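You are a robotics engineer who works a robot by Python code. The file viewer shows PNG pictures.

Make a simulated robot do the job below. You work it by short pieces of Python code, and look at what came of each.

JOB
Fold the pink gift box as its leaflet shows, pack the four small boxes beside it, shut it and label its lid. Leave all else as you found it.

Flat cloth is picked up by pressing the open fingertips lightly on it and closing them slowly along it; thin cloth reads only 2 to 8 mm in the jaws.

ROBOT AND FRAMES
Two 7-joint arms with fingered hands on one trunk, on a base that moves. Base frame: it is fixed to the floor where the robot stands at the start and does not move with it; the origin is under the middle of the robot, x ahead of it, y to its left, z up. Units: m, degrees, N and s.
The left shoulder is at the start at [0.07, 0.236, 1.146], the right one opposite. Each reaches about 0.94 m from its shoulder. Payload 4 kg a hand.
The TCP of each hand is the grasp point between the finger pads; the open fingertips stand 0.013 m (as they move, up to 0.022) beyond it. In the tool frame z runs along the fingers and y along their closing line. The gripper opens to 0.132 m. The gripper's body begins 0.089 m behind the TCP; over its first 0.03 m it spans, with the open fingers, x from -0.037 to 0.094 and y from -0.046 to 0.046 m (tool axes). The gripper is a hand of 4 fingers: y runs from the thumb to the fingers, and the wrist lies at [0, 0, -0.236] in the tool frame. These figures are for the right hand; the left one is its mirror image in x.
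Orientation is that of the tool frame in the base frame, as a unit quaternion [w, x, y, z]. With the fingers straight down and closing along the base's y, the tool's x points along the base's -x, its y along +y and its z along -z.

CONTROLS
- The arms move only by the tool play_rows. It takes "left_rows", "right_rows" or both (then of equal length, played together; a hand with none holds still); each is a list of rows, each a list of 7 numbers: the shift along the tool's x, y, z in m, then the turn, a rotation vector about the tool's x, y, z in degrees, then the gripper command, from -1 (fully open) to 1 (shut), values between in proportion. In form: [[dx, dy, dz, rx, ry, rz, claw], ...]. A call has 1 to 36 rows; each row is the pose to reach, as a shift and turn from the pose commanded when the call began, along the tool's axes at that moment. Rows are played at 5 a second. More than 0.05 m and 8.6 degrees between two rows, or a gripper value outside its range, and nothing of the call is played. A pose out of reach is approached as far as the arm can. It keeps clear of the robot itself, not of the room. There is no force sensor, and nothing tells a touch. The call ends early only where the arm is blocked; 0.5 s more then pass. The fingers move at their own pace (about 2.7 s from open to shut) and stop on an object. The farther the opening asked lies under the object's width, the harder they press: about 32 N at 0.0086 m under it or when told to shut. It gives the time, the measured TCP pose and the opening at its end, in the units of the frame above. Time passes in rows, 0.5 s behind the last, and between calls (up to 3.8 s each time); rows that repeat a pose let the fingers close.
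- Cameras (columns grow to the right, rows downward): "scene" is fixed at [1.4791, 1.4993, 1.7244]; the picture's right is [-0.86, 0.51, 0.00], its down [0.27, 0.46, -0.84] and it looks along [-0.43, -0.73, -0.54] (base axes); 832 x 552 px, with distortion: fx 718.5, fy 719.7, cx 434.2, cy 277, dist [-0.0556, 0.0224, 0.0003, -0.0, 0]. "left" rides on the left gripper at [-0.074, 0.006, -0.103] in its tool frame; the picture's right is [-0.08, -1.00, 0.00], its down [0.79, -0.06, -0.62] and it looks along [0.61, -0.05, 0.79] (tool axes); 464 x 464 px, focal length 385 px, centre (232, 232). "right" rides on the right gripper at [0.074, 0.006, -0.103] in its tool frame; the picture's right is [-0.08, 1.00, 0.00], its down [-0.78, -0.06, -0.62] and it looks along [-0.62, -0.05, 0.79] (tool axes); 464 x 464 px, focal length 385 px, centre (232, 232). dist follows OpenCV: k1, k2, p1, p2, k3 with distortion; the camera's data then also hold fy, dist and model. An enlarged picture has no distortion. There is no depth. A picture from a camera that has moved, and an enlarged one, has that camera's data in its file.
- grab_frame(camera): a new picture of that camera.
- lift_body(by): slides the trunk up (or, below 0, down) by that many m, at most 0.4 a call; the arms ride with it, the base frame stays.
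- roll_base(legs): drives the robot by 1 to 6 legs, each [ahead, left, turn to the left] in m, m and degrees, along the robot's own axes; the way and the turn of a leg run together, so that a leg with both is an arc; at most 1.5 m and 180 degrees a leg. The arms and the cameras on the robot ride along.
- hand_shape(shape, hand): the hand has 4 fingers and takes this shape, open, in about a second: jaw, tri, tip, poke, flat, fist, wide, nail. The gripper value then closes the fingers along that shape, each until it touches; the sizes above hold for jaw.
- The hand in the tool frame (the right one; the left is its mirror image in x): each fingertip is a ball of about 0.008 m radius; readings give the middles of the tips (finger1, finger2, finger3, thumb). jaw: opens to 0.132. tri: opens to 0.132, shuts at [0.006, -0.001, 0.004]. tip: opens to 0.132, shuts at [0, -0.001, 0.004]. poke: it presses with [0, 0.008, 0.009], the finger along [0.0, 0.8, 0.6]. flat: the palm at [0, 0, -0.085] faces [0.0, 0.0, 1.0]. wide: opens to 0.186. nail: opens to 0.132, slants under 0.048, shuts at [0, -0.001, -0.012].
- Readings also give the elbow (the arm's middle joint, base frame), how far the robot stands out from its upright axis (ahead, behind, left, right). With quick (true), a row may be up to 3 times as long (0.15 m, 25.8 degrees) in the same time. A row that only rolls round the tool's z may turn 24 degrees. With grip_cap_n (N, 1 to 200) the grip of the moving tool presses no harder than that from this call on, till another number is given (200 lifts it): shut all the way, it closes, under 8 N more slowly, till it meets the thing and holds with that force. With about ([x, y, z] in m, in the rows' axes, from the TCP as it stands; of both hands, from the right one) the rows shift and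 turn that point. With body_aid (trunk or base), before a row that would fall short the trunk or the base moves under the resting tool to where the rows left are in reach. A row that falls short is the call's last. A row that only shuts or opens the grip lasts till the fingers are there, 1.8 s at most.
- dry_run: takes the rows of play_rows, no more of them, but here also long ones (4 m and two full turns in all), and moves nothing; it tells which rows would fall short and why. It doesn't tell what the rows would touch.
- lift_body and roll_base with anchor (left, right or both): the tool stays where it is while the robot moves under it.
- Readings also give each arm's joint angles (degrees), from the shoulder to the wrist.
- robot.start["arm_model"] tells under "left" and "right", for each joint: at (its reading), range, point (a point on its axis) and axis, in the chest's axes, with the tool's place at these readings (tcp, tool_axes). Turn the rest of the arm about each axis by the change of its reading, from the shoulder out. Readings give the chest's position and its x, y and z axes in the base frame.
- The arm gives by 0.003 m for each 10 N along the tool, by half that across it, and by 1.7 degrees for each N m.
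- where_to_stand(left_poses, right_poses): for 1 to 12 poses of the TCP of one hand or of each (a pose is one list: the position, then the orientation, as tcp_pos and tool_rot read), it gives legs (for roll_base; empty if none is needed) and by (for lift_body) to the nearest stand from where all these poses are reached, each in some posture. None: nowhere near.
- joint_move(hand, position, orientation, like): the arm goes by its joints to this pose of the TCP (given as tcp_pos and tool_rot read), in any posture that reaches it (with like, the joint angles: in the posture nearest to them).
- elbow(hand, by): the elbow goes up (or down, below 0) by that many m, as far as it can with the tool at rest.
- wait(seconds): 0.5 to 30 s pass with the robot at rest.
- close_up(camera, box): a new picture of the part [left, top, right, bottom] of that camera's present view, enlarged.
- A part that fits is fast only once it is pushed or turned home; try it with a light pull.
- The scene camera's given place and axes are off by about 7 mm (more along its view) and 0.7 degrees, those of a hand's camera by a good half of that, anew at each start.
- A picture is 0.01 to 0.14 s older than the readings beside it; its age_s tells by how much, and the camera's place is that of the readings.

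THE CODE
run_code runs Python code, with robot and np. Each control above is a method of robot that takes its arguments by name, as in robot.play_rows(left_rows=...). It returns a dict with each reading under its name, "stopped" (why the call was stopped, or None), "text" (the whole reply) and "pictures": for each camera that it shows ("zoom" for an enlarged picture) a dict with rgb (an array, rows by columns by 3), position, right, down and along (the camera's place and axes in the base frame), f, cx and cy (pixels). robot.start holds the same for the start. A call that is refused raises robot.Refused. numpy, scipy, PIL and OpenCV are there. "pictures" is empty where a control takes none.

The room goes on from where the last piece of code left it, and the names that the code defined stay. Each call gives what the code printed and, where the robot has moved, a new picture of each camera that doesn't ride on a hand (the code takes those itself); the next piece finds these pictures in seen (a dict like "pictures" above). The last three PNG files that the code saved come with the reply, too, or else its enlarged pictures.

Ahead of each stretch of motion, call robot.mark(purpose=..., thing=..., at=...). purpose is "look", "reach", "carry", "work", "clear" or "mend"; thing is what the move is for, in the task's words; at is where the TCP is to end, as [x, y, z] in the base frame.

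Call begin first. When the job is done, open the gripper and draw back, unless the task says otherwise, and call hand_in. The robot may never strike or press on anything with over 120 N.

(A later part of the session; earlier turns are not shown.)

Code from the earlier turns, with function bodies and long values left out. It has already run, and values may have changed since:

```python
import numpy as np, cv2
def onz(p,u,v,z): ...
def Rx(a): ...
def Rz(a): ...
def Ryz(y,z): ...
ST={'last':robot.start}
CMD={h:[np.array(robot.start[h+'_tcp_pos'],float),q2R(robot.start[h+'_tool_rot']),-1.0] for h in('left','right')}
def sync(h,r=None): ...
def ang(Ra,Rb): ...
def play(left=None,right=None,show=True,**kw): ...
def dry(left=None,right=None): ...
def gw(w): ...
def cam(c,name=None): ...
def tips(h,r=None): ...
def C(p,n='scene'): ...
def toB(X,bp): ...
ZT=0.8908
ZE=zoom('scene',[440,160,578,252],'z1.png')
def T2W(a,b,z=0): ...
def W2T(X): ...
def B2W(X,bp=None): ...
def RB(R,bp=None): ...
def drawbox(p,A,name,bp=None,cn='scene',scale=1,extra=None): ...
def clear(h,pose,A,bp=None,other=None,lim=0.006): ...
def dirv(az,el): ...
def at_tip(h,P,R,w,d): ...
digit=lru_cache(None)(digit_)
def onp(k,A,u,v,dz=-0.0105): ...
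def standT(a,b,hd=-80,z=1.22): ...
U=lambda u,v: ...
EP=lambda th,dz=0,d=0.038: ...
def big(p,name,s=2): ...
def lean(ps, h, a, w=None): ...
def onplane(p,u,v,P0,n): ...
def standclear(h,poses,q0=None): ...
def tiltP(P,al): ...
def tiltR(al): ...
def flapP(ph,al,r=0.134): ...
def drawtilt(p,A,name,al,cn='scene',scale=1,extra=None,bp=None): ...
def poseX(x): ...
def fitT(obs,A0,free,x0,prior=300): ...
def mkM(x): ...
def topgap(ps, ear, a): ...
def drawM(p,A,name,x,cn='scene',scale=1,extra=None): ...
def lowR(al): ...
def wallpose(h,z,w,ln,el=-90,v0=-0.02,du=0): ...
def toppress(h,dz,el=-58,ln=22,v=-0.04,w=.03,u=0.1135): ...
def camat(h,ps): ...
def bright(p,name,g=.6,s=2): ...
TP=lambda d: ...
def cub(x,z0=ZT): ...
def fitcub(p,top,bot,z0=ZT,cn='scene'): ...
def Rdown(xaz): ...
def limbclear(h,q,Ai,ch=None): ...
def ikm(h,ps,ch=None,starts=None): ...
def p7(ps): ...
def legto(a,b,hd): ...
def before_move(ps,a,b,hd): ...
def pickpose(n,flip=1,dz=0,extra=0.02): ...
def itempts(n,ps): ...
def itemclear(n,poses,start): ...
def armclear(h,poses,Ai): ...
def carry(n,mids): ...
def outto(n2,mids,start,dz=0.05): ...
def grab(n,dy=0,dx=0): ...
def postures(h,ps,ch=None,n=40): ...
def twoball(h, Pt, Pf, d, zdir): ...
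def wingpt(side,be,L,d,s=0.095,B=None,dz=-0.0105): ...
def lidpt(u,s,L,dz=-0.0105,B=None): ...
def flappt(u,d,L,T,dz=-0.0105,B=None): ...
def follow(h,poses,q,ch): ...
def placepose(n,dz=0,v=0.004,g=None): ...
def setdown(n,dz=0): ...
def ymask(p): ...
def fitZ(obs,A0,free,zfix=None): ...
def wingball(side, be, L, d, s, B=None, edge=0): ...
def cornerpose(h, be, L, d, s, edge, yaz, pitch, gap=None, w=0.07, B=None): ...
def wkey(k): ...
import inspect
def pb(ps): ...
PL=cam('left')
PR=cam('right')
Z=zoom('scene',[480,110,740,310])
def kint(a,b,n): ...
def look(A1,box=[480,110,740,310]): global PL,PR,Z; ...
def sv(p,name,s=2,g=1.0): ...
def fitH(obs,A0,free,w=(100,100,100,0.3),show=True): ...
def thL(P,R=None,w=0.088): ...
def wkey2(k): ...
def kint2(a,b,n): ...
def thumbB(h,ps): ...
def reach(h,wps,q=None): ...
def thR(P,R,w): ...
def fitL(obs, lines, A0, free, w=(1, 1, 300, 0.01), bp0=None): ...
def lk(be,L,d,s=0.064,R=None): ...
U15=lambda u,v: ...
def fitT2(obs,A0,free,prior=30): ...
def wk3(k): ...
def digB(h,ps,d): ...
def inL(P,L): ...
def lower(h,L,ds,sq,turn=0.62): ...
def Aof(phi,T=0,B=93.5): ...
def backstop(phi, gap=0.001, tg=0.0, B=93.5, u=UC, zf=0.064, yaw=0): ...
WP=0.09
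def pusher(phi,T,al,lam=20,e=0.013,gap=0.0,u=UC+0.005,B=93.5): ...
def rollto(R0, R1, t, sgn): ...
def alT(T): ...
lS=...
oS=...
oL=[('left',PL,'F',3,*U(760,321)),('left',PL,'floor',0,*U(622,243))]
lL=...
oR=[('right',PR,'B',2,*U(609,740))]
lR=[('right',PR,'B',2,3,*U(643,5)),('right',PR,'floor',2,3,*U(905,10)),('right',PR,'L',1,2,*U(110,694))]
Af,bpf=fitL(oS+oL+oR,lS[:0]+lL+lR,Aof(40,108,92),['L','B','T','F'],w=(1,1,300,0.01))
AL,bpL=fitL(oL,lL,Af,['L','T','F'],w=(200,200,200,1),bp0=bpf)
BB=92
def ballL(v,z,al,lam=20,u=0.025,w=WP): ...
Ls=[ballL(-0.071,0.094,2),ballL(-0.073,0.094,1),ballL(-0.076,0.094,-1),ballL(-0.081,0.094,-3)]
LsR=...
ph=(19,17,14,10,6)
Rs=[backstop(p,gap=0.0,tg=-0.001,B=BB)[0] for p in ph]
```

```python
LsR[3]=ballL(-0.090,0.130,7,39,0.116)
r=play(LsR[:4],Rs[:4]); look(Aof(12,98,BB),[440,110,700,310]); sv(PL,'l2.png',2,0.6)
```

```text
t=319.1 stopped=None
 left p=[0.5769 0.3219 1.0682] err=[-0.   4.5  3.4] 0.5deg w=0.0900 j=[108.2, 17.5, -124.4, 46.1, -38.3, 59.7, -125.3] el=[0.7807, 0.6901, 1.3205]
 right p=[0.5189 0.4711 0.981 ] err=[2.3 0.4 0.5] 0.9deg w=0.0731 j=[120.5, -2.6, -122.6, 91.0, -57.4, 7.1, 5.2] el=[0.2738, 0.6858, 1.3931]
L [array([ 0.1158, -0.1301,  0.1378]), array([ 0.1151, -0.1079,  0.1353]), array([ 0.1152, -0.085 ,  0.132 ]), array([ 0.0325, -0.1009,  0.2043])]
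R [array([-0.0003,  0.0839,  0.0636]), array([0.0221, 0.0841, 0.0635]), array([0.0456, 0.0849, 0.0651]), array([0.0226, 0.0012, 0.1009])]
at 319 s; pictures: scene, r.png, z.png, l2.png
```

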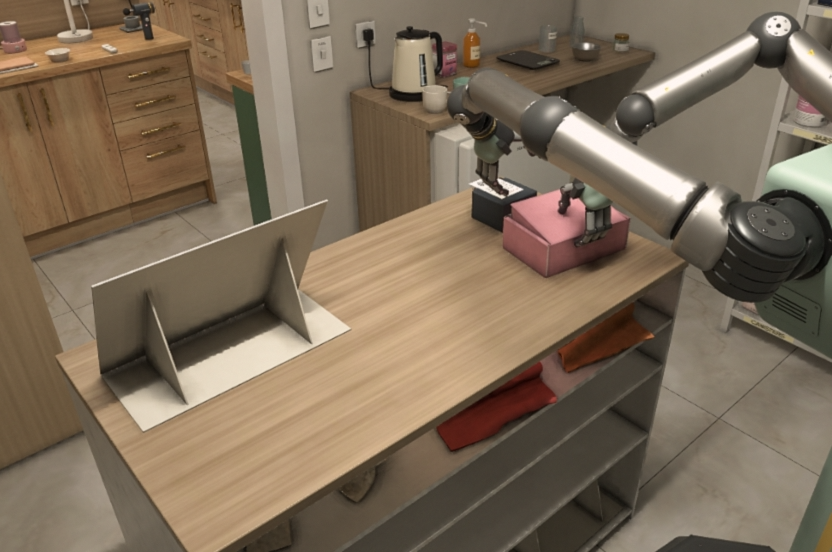

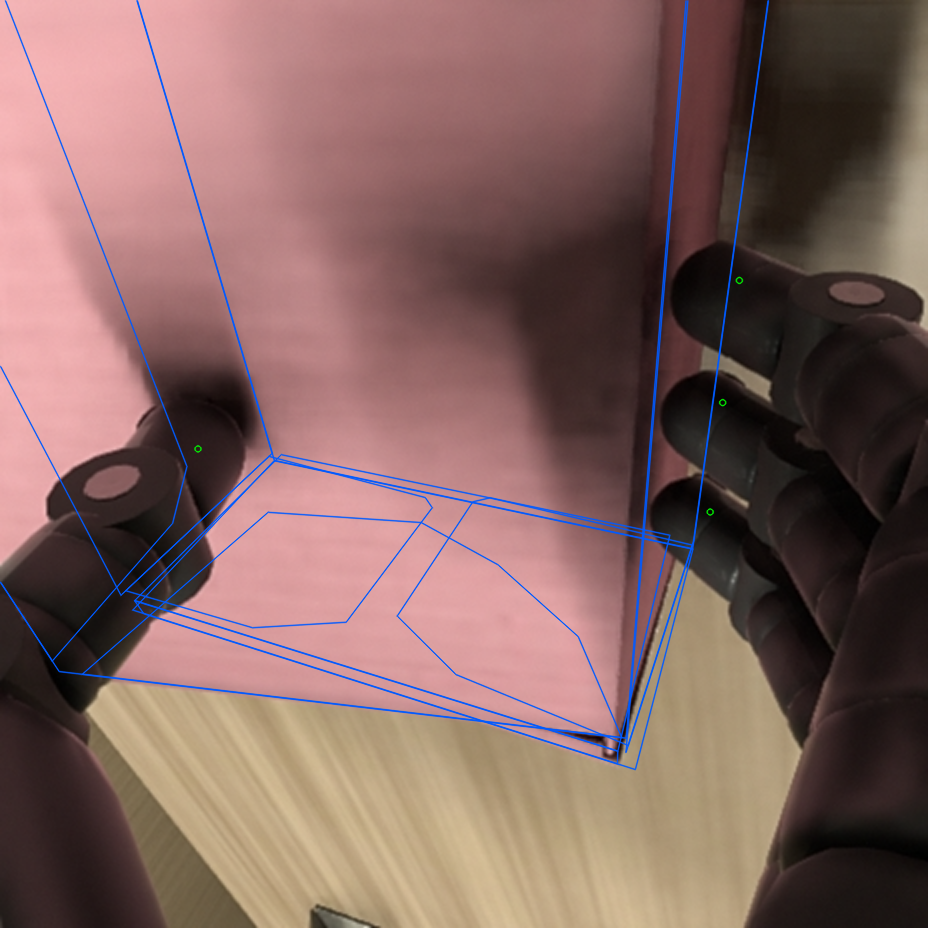

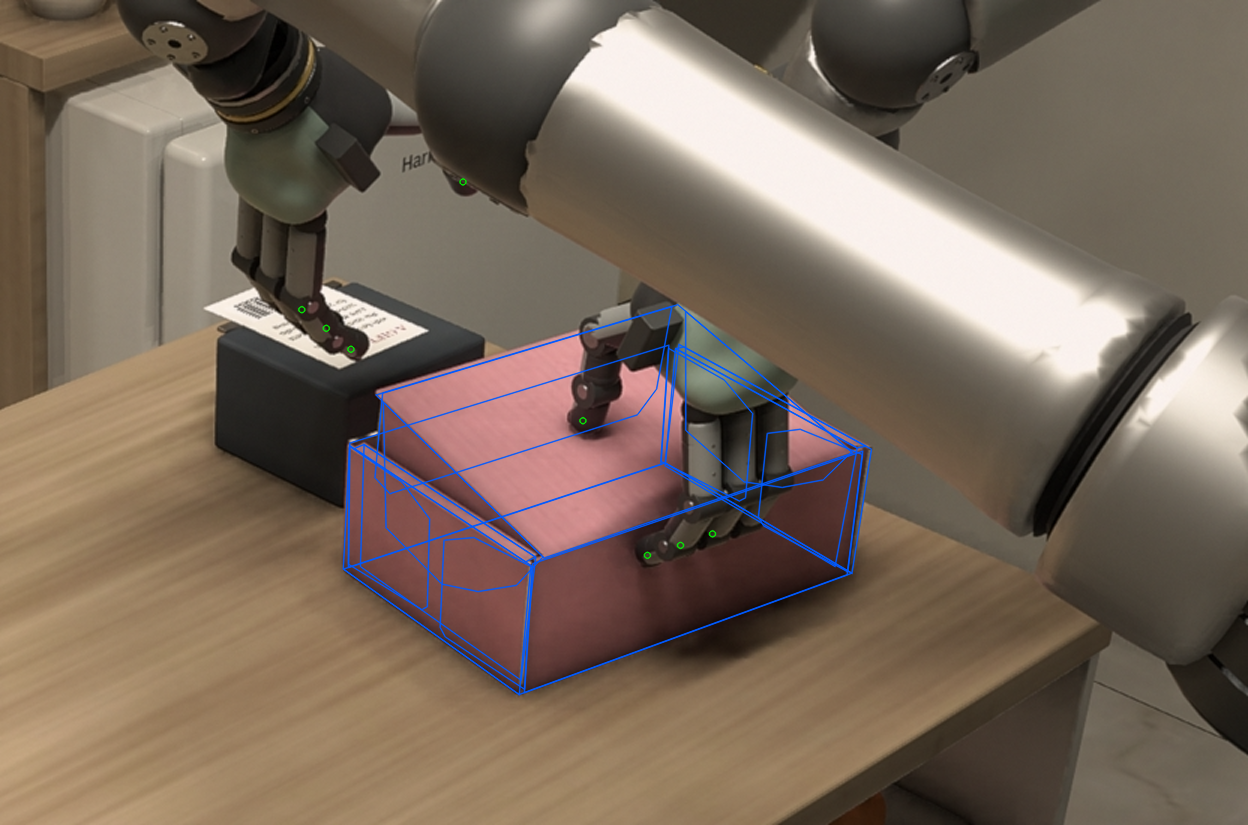

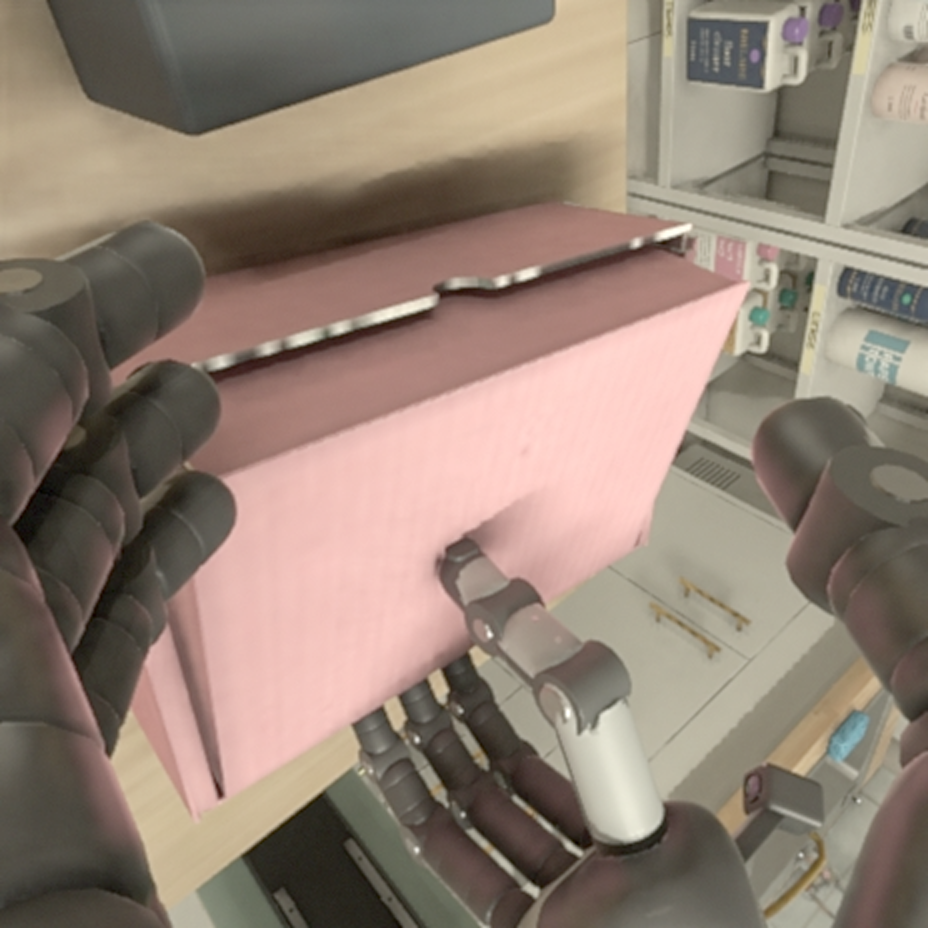

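```python
Rs=[backstop(p,gap=0.001,tg=-0.001,B=BB)[0] for p in (5,1,-2.5)]
dry(right=Rs); r=play(right=Rs); look(Aof(0,90,BB),[440,140,670,310]); sv(PL,'l2.png',2,0.6); sv(Z,'z2.png',2,0.9)
```

```text
every row is in reach
right fingertips at the last pose, as now bent (base frame): [[0.494, 0.51, 0.958], [0.517, 0.511, 0.958], [0.54, 0.511, 0.959], [0.518, 0.422, 0.978]]
t=320.3 stopped=None
 left p=[0.5767 0.3215 1.0681] err=[-0.2  4.1  3.3] 0.5deg w=0.0900 j=[108.2, 17.5, -124.3, 46.2, -38.4, 59.6, -125.3] el=[0.7807, 0.6901, 1.3205]
 right p=[0.5186 0.4661 0.9734] err=[ 2.  -2.2  0.6] 0.6deg w=0.0707 j=[117.6, -4.3, -123.5, 79.5, -58.6, 21.3, -3.2] el=[0.2833, 0.6794, 1.3749]
L [array([ 0.1156, -0.1305,  0.1377]), array([ 0.1149, -0.1083,  0.1352]), array([ 0.115 , -0.0854,  0.1319]), array([ 0.0322, -0.1013,  0.2042])]
R [array([-0.0008,  0.0825,  0.0639]), array([0.0216, 0.0827, 0.0637]), array([0.0451, 0.0832, 0.0652]), array([ 0.0214, -0.0029,  0.0835])]
at 320 s; pictures: scene, z.png, l2.png, z2.png
```

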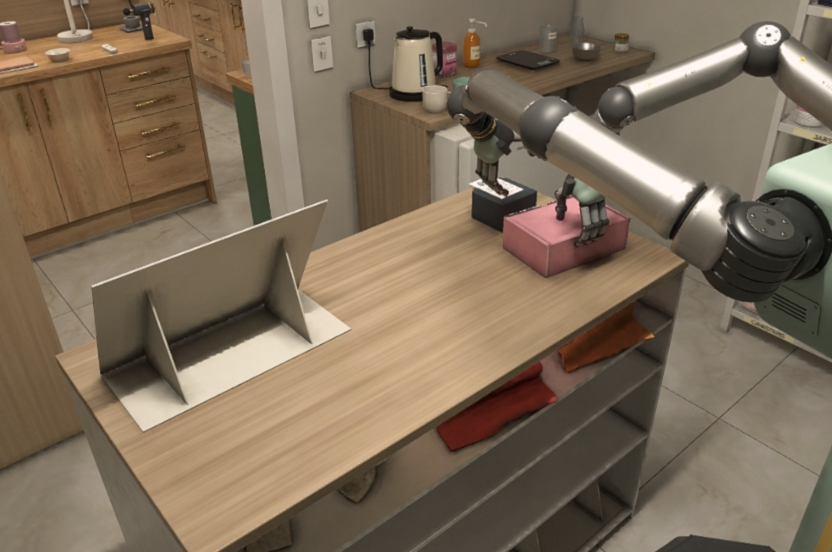

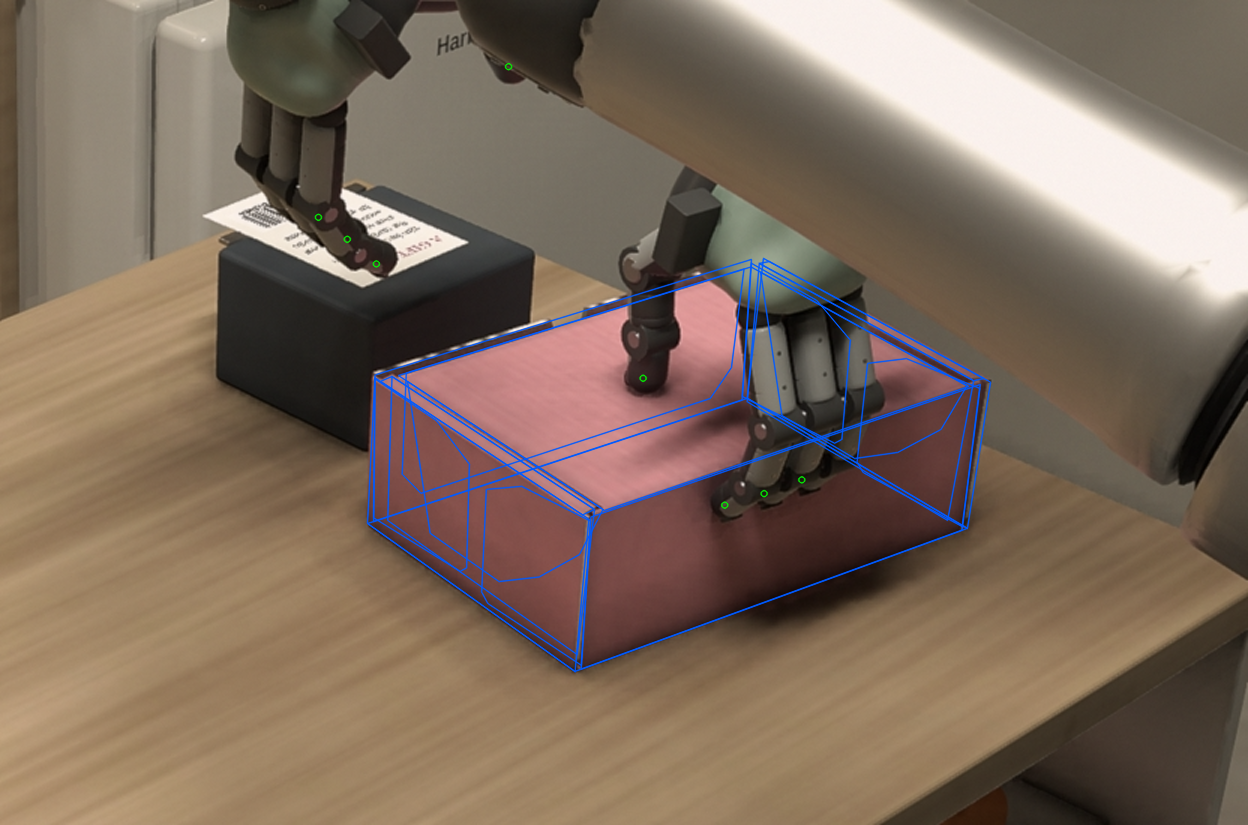

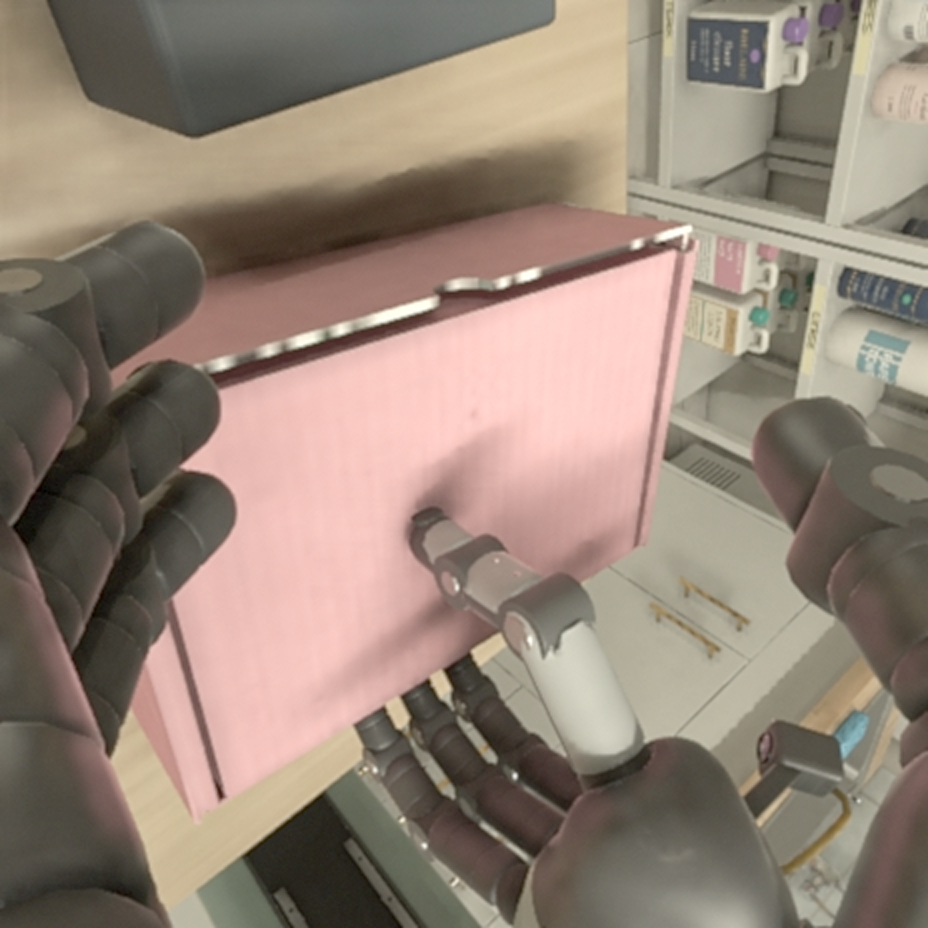

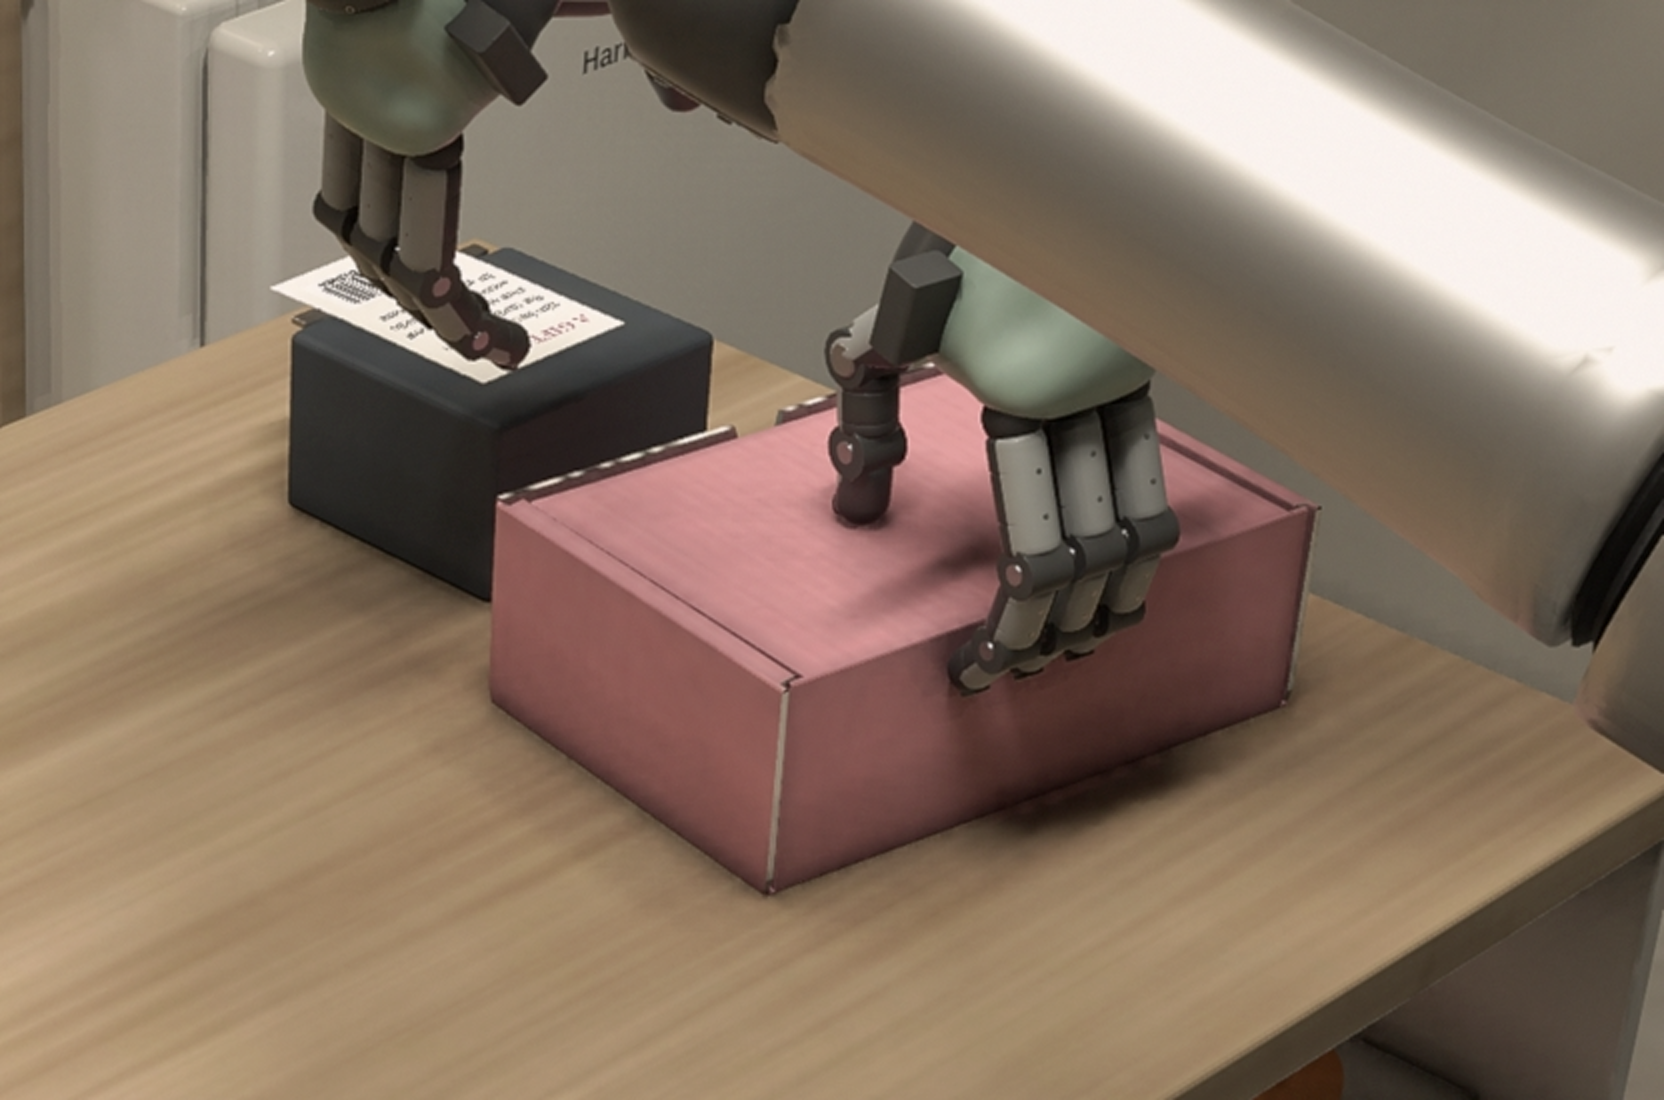

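```python
sv(ZE,'ze.png',2,0.7)
print(digit('f',0.0),digit('t',0.0),digit('t',0.03))
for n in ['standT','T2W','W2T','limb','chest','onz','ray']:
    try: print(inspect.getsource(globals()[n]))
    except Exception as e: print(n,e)
print(ST['last']['text'][-900:])
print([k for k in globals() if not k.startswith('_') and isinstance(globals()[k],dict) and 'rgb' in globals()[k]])
```

```text
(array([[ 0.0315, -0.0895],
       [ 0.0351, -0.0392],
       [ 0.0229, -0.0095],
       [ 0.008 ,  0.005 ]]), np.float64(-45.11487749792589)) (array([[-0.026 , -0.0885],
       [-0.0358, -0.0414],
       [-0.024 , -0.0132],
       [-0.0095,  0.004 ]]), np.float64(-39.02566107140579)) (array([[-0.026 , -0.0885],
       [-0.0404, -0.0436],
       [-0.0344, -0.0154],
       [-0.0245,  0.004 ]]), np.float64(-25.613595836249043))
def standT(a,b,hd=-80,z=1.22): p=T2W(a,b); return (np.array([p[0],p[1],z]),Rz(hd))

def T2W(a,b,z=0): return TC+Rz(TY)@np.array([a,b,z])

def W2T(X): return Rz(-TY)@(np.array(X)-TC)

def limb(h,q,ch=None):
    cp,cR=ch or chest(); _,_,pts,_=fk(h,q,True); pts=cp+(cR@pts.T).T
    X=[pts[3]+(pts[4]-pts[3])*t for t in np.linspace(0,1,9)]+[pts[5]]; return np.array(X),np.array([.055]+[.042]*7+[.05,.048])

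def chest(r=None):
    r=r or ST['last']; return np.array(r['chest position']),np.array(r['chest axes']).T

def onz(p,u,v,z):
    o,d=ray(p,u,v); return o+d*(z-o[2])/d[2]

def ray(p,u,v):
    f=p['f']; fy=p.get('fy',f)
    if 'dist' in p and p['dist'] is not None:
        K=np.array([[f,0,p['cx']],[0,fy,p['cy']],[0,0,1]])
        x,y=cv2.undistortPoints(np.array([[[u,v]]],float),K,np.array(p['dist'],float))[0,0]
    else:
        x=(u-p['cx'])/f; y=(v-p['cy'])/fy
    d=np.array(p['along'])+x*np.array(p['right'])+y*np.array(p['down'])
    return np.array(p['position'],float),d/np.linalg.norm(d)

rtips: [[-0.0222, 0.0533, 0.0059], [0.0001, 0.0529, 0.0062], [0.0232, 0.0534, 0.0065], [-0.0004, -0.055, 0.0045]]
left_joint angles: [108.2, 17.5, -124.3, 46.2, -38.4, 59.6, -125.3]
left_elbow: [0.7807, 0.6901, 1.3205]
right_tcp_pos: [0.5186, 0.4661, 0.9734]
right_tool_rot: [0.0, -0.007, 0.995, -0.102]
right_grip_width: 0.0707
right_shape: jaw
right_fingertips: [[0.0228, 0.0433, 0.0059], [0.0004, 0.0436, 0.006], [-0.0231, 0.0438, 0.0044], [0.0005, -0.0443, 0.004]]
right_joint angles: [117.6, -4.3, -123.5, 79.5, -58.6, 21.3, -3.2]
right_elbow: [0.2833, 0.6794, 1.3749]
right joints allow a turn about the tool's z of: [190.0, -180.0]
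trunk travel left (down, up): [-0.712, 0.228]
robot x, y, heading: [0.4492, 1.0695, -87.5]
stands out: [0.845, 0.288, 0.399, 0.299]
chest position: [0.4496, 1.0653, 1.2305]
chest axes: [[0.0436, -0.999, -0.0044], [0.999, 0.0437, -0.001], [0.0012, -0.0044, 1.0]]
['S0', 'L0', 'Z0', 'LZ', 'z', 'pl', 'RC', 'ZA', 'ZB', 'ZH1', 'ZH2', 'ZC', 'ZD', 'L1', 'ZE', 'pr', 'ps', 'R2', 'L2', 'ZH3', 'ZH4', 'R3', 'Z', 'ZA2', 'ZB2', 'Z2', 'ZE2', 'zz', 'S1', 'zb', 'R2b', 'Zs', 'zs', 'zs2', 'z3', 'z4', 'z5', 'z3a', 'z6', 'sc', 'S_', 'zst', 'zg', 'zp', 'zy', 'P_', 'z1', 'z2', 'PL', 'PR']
at 320 s; pictures: ze.png
```

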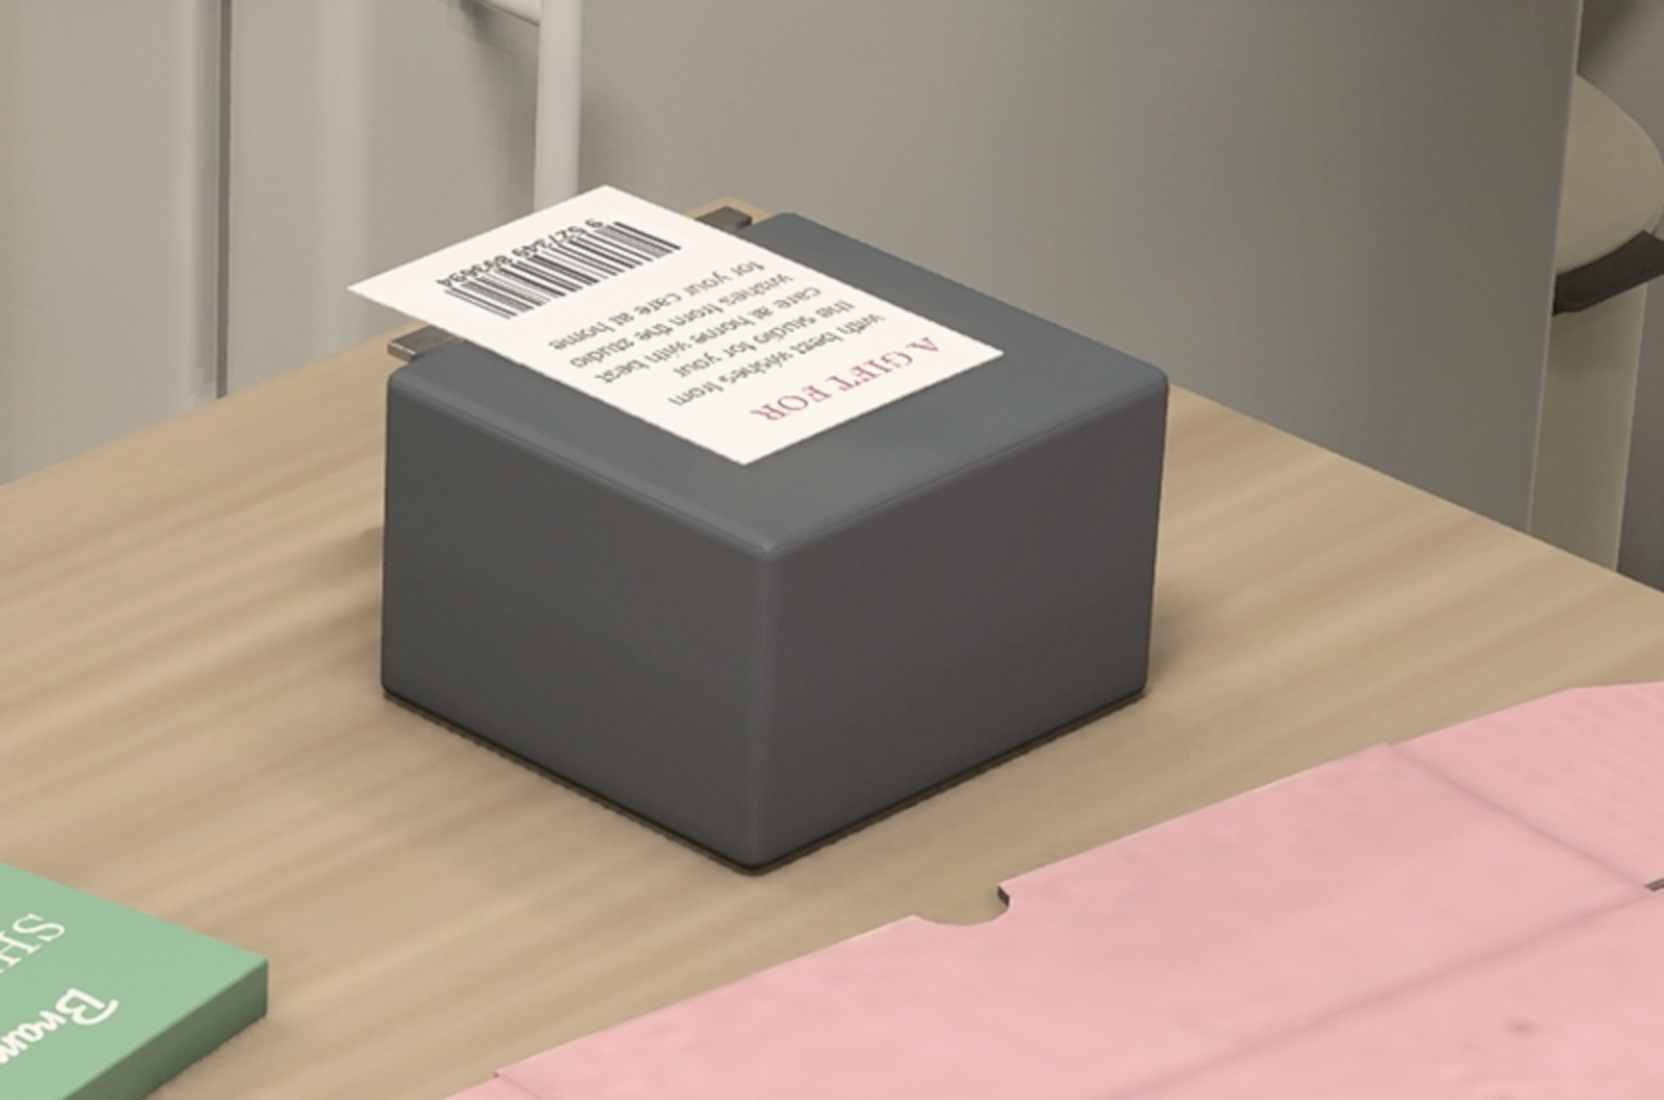

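```python
pz=C(ZE)
for nm,(u,v),z in [('lab front far',(347,288),.074),('lab front near',(606,185),.074),('lab rear near',(1005,354),.074),('lab rear far',(743,464),.074),('bar far front',(388,341),.073),('bar far rear',(410,352),.073),('bar near front',(733,203),.073),('bar near rear',(751,214),.073),('top far front',(388,375),.070),('top far rear',(766,548),.071),('top near rear',(1168,377),.070),('foot far rear',(757,874),0),('foot far front',(383,695),0),('foot near rear',(1147,692),0)]:
    print(nm,np.round(W2T(onz(pz,*U(u,v),ZT+z)),4))
for nm in('L1','L2','R2','R3','RC','R2b'):
    p=globals()[nm]; print(nm,np.round(p['position'],2),np.round(p['along'],2))
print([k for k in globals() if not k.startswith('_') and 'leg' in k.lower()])
```

```text
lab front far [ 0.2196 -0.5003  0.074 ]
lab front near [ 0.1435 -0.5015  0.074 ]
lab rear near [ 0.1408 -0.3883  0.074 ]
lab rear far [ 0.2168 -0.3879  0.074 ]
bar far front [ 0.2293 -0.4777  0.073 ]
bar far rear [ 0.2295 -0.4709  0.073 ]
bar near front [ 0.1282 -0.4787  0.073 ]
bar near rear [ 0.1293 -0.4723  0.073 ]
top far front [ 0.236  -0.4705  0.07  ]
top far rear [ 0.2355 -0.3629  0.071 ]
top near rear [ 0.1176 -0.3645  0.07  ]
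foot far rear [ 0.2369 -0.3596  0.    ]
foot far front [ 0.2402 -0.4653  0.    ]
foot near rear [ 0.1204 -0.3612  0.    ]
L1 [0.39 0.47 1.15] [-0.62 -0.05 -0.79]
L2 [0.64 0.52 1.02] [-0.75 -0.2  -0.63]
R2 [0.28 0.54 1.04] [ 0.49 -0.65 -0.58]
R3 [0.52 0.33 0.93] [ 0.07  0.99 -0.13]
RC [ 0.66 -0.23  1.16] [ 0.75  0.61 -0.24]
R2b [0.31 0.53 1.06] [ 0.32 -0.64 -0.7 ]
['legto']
at 320 s; pictures: none, as the robot has not moved
```

```python
LD=np.r_[T2W(0.1802,-0.4445,0.074),11.4]      # label on the dispenser: centre, yaw
GP=np.array([-0.010,-0.047,0]); PSI=55
def Rg(psi): return Ryz((0,0,1),dirv(psi,0))
def graspD(d=(0,0,0),w=0.026,psi=None,back=0):
    R=Rz(LD[3])@Rg(psi or PSI); return (LD[:3]+Rz(LD[3])@(GP+d)-R@[0,-0.00075,0.0045]-R[:,2]*back,R,gw(w))
ZL=0.0785
def placeP(p=22,dz=0.0,w=0.0,psi=None,du=0,dv=0):
    Rl=Rx(-p); rear=np.array([0.021+du,0.0565+dv,ZL+dz]); R=RB(Rl@Rg(psi or PSI)); return (B2W(rear+Rl@(GP-[0,0.0565,0]))-R@[0,-0.00075,0.0045],R,gw(w))
AC=Aof(0,90,BB)
print(clear('right',placeP(),AC,lim=0.02)); 
def pressP(v,dz=0,ln=28,u=0.021,w=0.07,az=0):
    # left hand, three fingers abreast along u on the label; leaning towards the robot (-u) would tilt that row, so it leans back over the hinge
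    z=np.array([0,-np.sin(np.radians(ln)),-np.cos(np.radians(ln))]); return at_tip('left',B2W((u,v,ZL+0.008+dz)),RB(Ryz((0,-1,0),z)),w,'f')
qR=np.array(ST['last']['right_joint angles'],float); qL=np.array(ST['last']['left_joint angles'],float)
for a,b,hd in((-0.45,-0.09,4),(-0.42,-0.04,-4),(-0.40,0.02,-12),(-0.36,0.10,-22)):
    ch=standT(a,b,hd,1.23)
    for psi in(40,55):
        seqR=[graspD((0,0,0.08),psi=psi,back=0.05),graspD(psi=psi,back=0.04),graspD(psi=psi),graspD((0,0,0.06),psi=psi),placeP(dz=0.04,psi=psi),placeP(psi=psi)]
        t0=before_move(seqR[0],a,b,hd); e0,q1=follow('right',[tuple(CMD['right']),t0],qR,None)
        e1,q2=follow('right',seqR[:3],q1,ch); e2,q3=follow('right',seqR[2:],q2,ch)
        print((a,b,hd),psi,'rot %.0f'%ang(CMD['right'][1],t0[1]),np.round(t0[0],2),'e %.3f %.3f %.3f'%(e0,e1,e2),np.round(q2).astype(int),np.round(q3).astype(int))
    for ln in(15,35):
        seqL=[pressP(0.045,0.08,ln),pressP(0.045,0,ln),pressP(-0.045,0,ln)]
        t0=before_move(seqL[0],a,b,hd); e0,q1=follow('left',[tuple(CMD['left']),t0],qL,None); e1,q2=follow('left',seqL,q1,ch)
        print('   left',ln,'rot %.0f'%ang(CMD['left'][1],t0[1]),np.round(t0[0],2),'e %.3f %.3f'%(e0,e1),np.round(q1).astype(int),np.round(q2).astype(int))
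```

```text
['th/F 13', 'th/L 13', 'thtip/L 20', 'th/T 13']
(-0.45, -0.09, 4) 40 rot 149 [0.1  0.43 1.05] e 0.000 0.000 0.000 [ 56  69 -93  80  32  38  83] [ 71  58 -95 116   8 -24  59]
(-0.45, -0.09, 4) 55 rot 141 [0.09 0.42 1.05] e 0.000 0.000 0.000 [ 46  61 -63  64  -5  63  62] [ 56  57 -67 108 -17  -3  58]
   left 15 rot 178 [0.51 0.4  1.06] e 0.085 0.109 [  94  -10 -145    4   77  113 -166] [  89  -15 -145    4   77  111 -166]
   left 35 rot 177 [0.51 0.4  1.04] e 0.144 0.167 [  94   -6 -143    6   72  102 -165] [  88  -11 -143    6   72   98 -165]
(-0.42, -0.04, -4) 40 rot 145 [0.14 0.4  1.05] e 0.000 0.000 0.000 [ 49  61 -75  73  13  48  73] [ 61  55 -81 114  -1 -17  55]
(-0.42, -0.04, -4) 55 rot 136 [0.13 0.39 1.05] e 0.000 0.000 0.000 [ 57  48 -65  46 -37  72  36] [ 44  47 -46 104 -35   0  49]
   left 15 rot 171 [0.55 0.43 1.06] e 0.076 0.091 [  93   -6 -145    4   78  112 -166] [  88  -12 -145    4   78  111 -166]
   left 35 rot 171 [0.54 0.43 1.04] e 0.109 0.126 [  91   -1 -143    5   76  100 -170] [  85   -6 -143    5   76   97 -170]
(-0.4, 0.02, -12) 40 rot 140 [0.17 0.36 1.05] e 0.000 0.000 0.000 [ 53  48 -62  55 -19  59  51] [ 49  49 -61 108 -16  -9  48]
(-0.4, 0.02, -12) 55 rot 132 [0.17 0.35 1.05] e 0.000 0.008 0.000 [ 66  27 -85  10   0  96  68] [ 75  50 -90  98 -12  14  60]
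   left 15 rot 164 [0.57 0.44 1.06] e 0.071 0.084 [  95   -1 -145    8   79  111 -170] [  89   -6 -145    8   79  108 -170]
   left 35 rot 164 [0.57 0.44 1.04] e 0.103 0.117 [  90    2 -139    5   79  102 -170] [  84   -2 -140    5   79   98 -170]
(-0.36, 0.1, -22) 40 rot 134 [0.21 0.31 1.05] e 0.000 0.007 0.000 [ 66  23 -84  10   0  86  68] [ 70  48 -87 100  -6   6  56]
(-0.36, 0.1, -22) 55 rot 127 [0.21 0.3  1.05] e 0.042 0.060 0.043 [ 69  28 -89  21   0  91  69] [  87   43 -107   88   -3   28   65]
   left 15 rot 155 [0.59 0.46 1.06] e 0.096 0.101 [  94    1 -145    6   74  112 -170] [  89   -7 -145    6   74  112 -165]
   left 35 rot 156 [0.59 0.46 1.04] e 0.235 0.234 [ 135   -6 -139  142  -59  -54 -170] [ 133  -19 -139  125  -46  -39 -170]
at 320 s; pictures: none, as the robot has not moved
```

```python
look(AC)
S=cam('scene'); sv(S,'s.png',1.5)
print(ST['last']['text'])
```

```text
L [array([ 0.1156, -0.1305,  0.1377]), array([ 0.1149, -0.1083,  0.1352]), array([ 0.115 , -0.0854,  0.1319]), array([ 0.0322, -0.1013,  0.2042])]
R [array([-0.0008,  0.0825,  0.0639]), array([0.0216, 0.0827, 0.0637]), array([0.0451, 0.0832, 0.0652]), array([ 0.0214, -0.0029,  0.0835])]
time_s: 320.3
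left_tcp_pos: [0.5767, 0.3215, 1.0681]
left_tool_rot: [-0.195, 0.672, 0.659, -0.277]
left_grip_width: 0.09
left_shape: jaw
left_fingertips: [[-0.0222, 0.0533, 0.0059], [0.0001, 0.0529, 0.0062], [0.0232, 0.0534, 0.0065], [-0.0004, -0.055, 0.0045]]
left_joint angles: [108.2, 17.5, -124.3, 46.2, -38.4, 59.6, -125.3]
left_elbow: [0.7807, 0.6901, 1.3205]
right_tcp_pos: [0.5186, 0.4661, 0.9734]
right_tool_rot: [0.0, -0.007, 0.995, -0.102]
right_grip_width: 0.0707
right_shape: jaw
right_fingertips: [[0.0228, 0.0433, 0.0059], [0.0004, 0.0436, 0.006], [-0.0231, 0.0438, 0.0044], [0.0005, -0.0443, 0.004]]
right_joint angles: [117.6, -4.3, -123.5, 79.5, -58.6, 21.3, -3.2]
right_elbow: [0.2833, 0.6794, 1.3749]
right joints allow a turn about the tool's z of: [190.0, -180.0]
trunk travel left (down, up): [-0.712, 0.228]
robot x, y, heading: [0.4492, 1.0695, -87.5]
stands out: [0.845, 0.288, 0.399, 0.299]
chest position: [0.4496, 1.0653, 1.2305]
chest axes: [[0.0436, -0.999, -0.0044], [0.999, 0.0437, -0.001], [0.0012, -0.0044, 1.0]]
at 320 s; pictures: r.png, z.png, s.png
```

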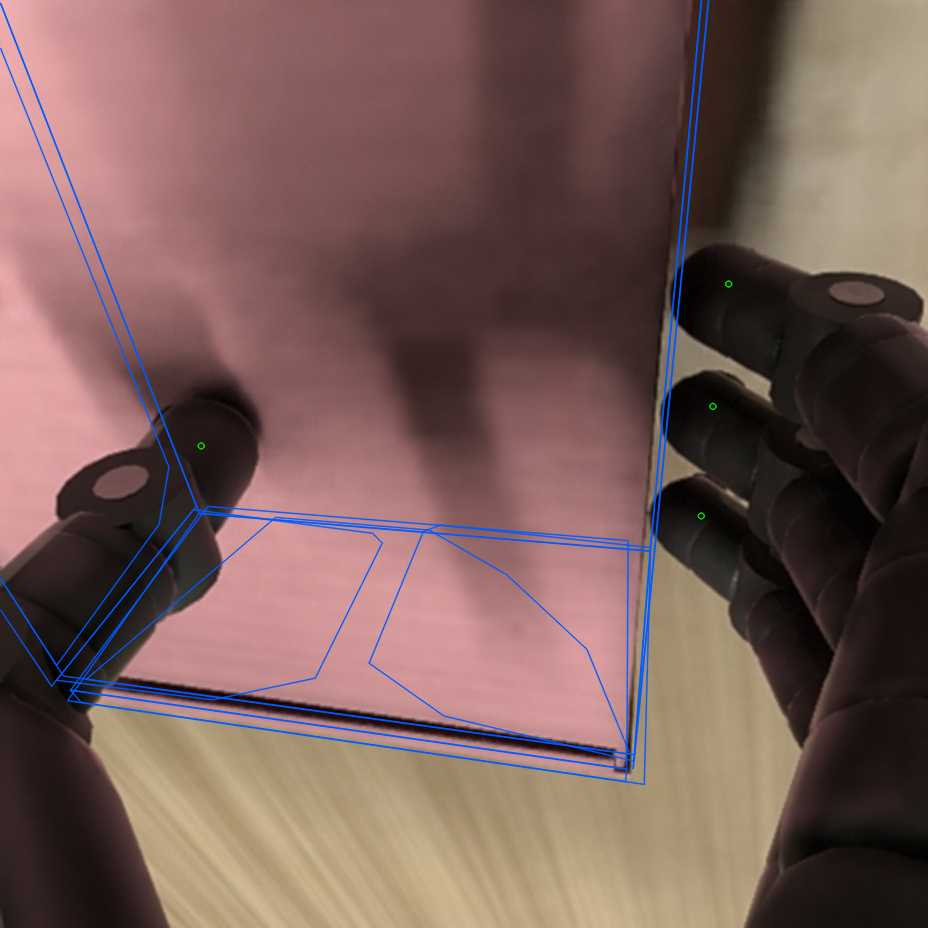

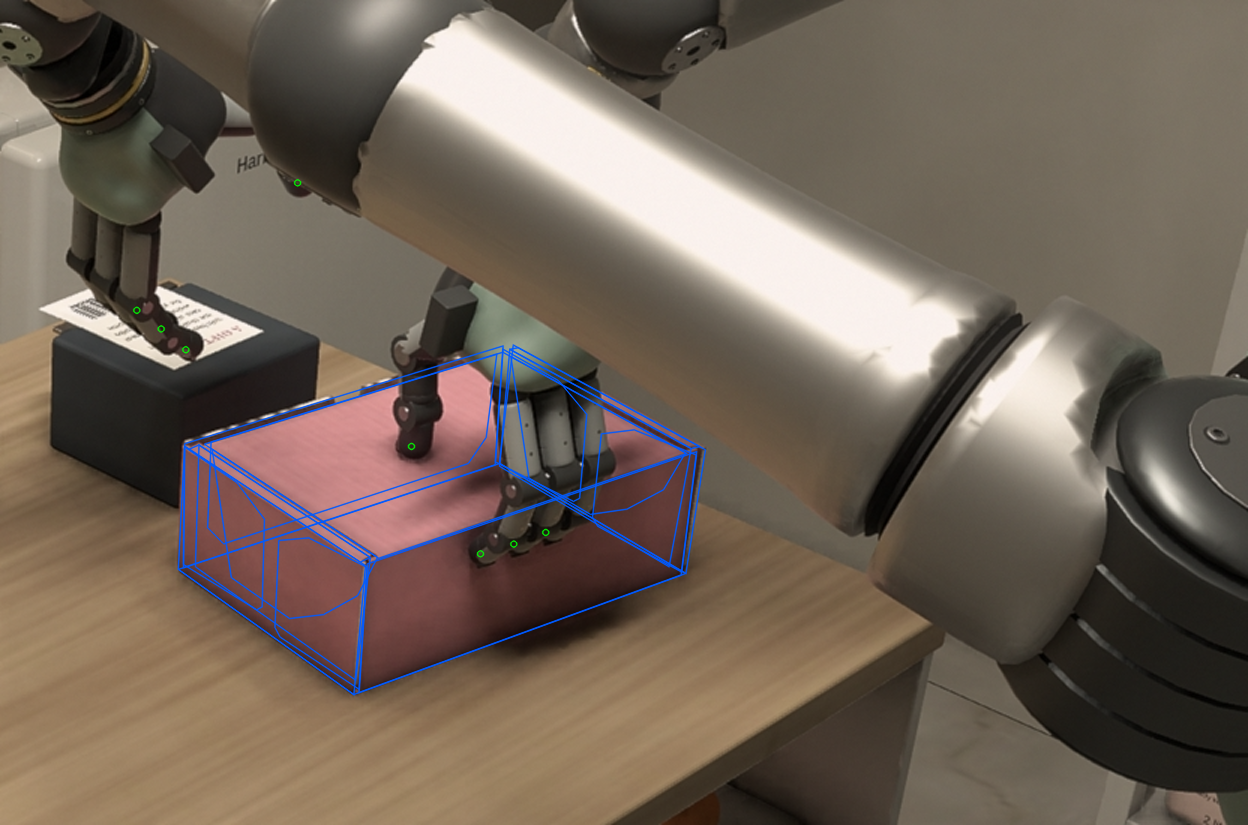

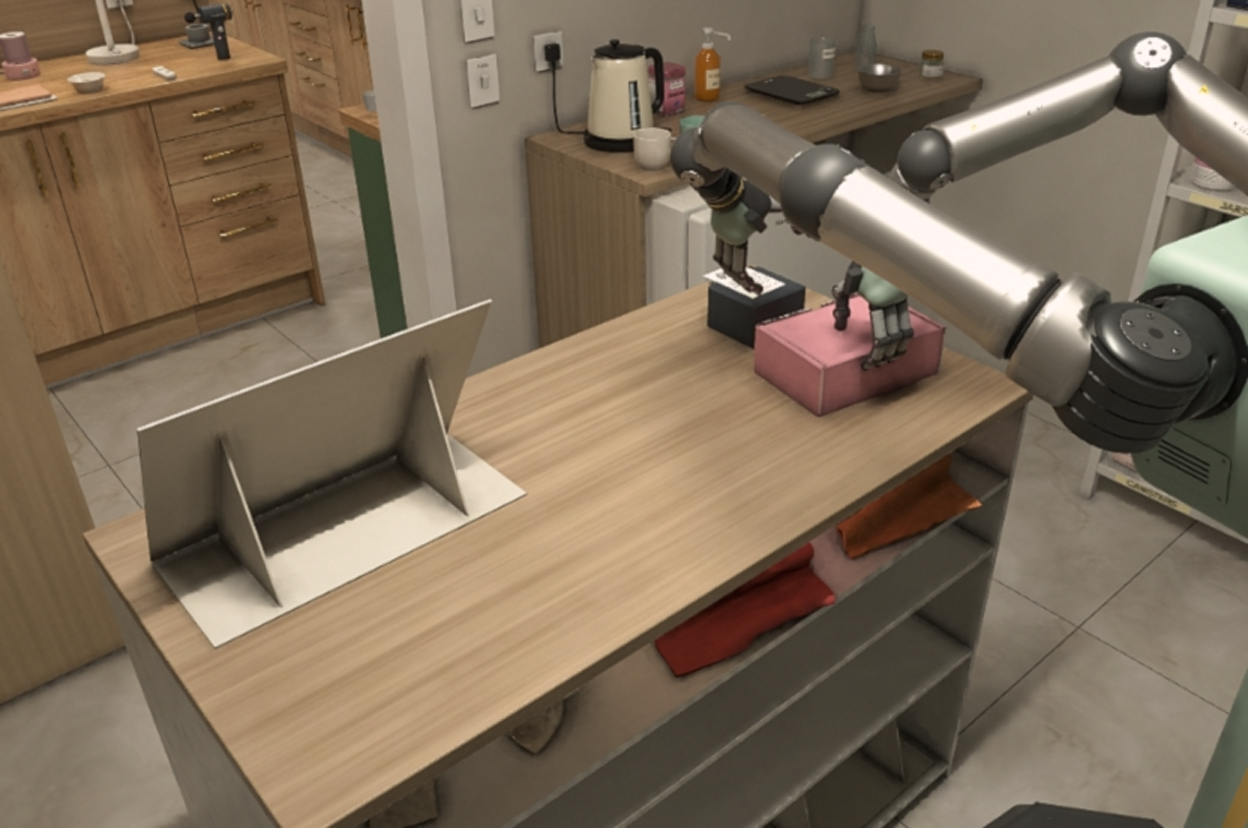

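```python
import os
print(sorted(os.listdir('.')))
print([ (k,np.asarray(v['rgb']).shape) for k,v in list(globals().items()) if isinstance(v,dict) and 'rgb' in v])
print(os.getcwd())
```

```text
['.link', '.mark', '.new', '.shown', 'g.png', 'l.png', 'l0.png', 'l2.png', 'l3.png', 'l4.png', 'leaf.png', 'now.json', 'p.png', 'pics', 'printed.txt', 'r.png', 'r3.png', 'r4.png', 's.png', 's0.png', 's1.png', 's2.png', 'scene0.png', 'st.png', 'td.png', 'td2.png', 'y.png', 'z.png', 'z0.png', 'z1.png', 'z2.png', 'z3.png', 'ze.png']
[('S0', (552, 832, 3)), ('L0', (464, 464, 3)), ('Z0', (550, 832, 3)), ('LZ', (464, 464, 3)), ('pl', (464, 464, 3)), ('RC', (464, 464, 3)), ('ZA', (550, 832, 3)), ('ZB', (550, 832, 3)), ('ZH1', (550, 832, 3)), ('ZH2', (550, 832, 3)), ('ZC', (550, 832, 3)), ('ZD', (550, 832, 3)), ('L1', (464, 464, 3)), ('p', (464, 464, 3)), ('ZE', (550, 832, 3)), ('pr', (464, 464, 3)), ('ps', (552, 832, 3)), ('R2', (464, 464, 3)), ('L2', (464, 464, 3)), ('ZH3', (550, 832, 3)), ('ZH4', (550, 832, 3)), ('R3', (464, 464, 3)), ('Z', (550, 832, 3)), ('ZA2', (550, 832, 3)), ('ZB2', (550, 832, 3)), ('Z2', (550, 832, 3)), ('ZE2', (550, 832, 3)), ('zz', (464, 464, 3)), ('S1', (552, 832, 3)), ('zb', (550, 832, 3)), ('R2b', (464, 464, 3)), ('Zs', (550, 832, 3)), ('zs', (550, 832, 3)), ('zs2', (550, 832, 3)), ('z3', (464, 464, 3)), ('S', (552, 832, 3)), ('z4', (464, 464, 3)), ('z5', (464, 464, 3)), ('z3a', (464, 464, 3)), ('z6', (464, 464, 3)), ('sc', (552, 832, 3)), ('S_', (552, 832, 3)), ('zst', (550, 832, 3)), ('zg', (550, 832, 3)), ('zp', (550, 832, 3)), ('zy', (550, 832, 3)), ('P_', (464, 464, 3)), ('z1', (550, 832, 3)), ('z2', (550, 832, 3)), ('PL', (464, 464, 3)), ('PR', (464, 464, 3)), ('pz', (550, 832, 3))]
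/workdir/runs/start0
at 320 s; pictures: none, as the robot has not moved
```

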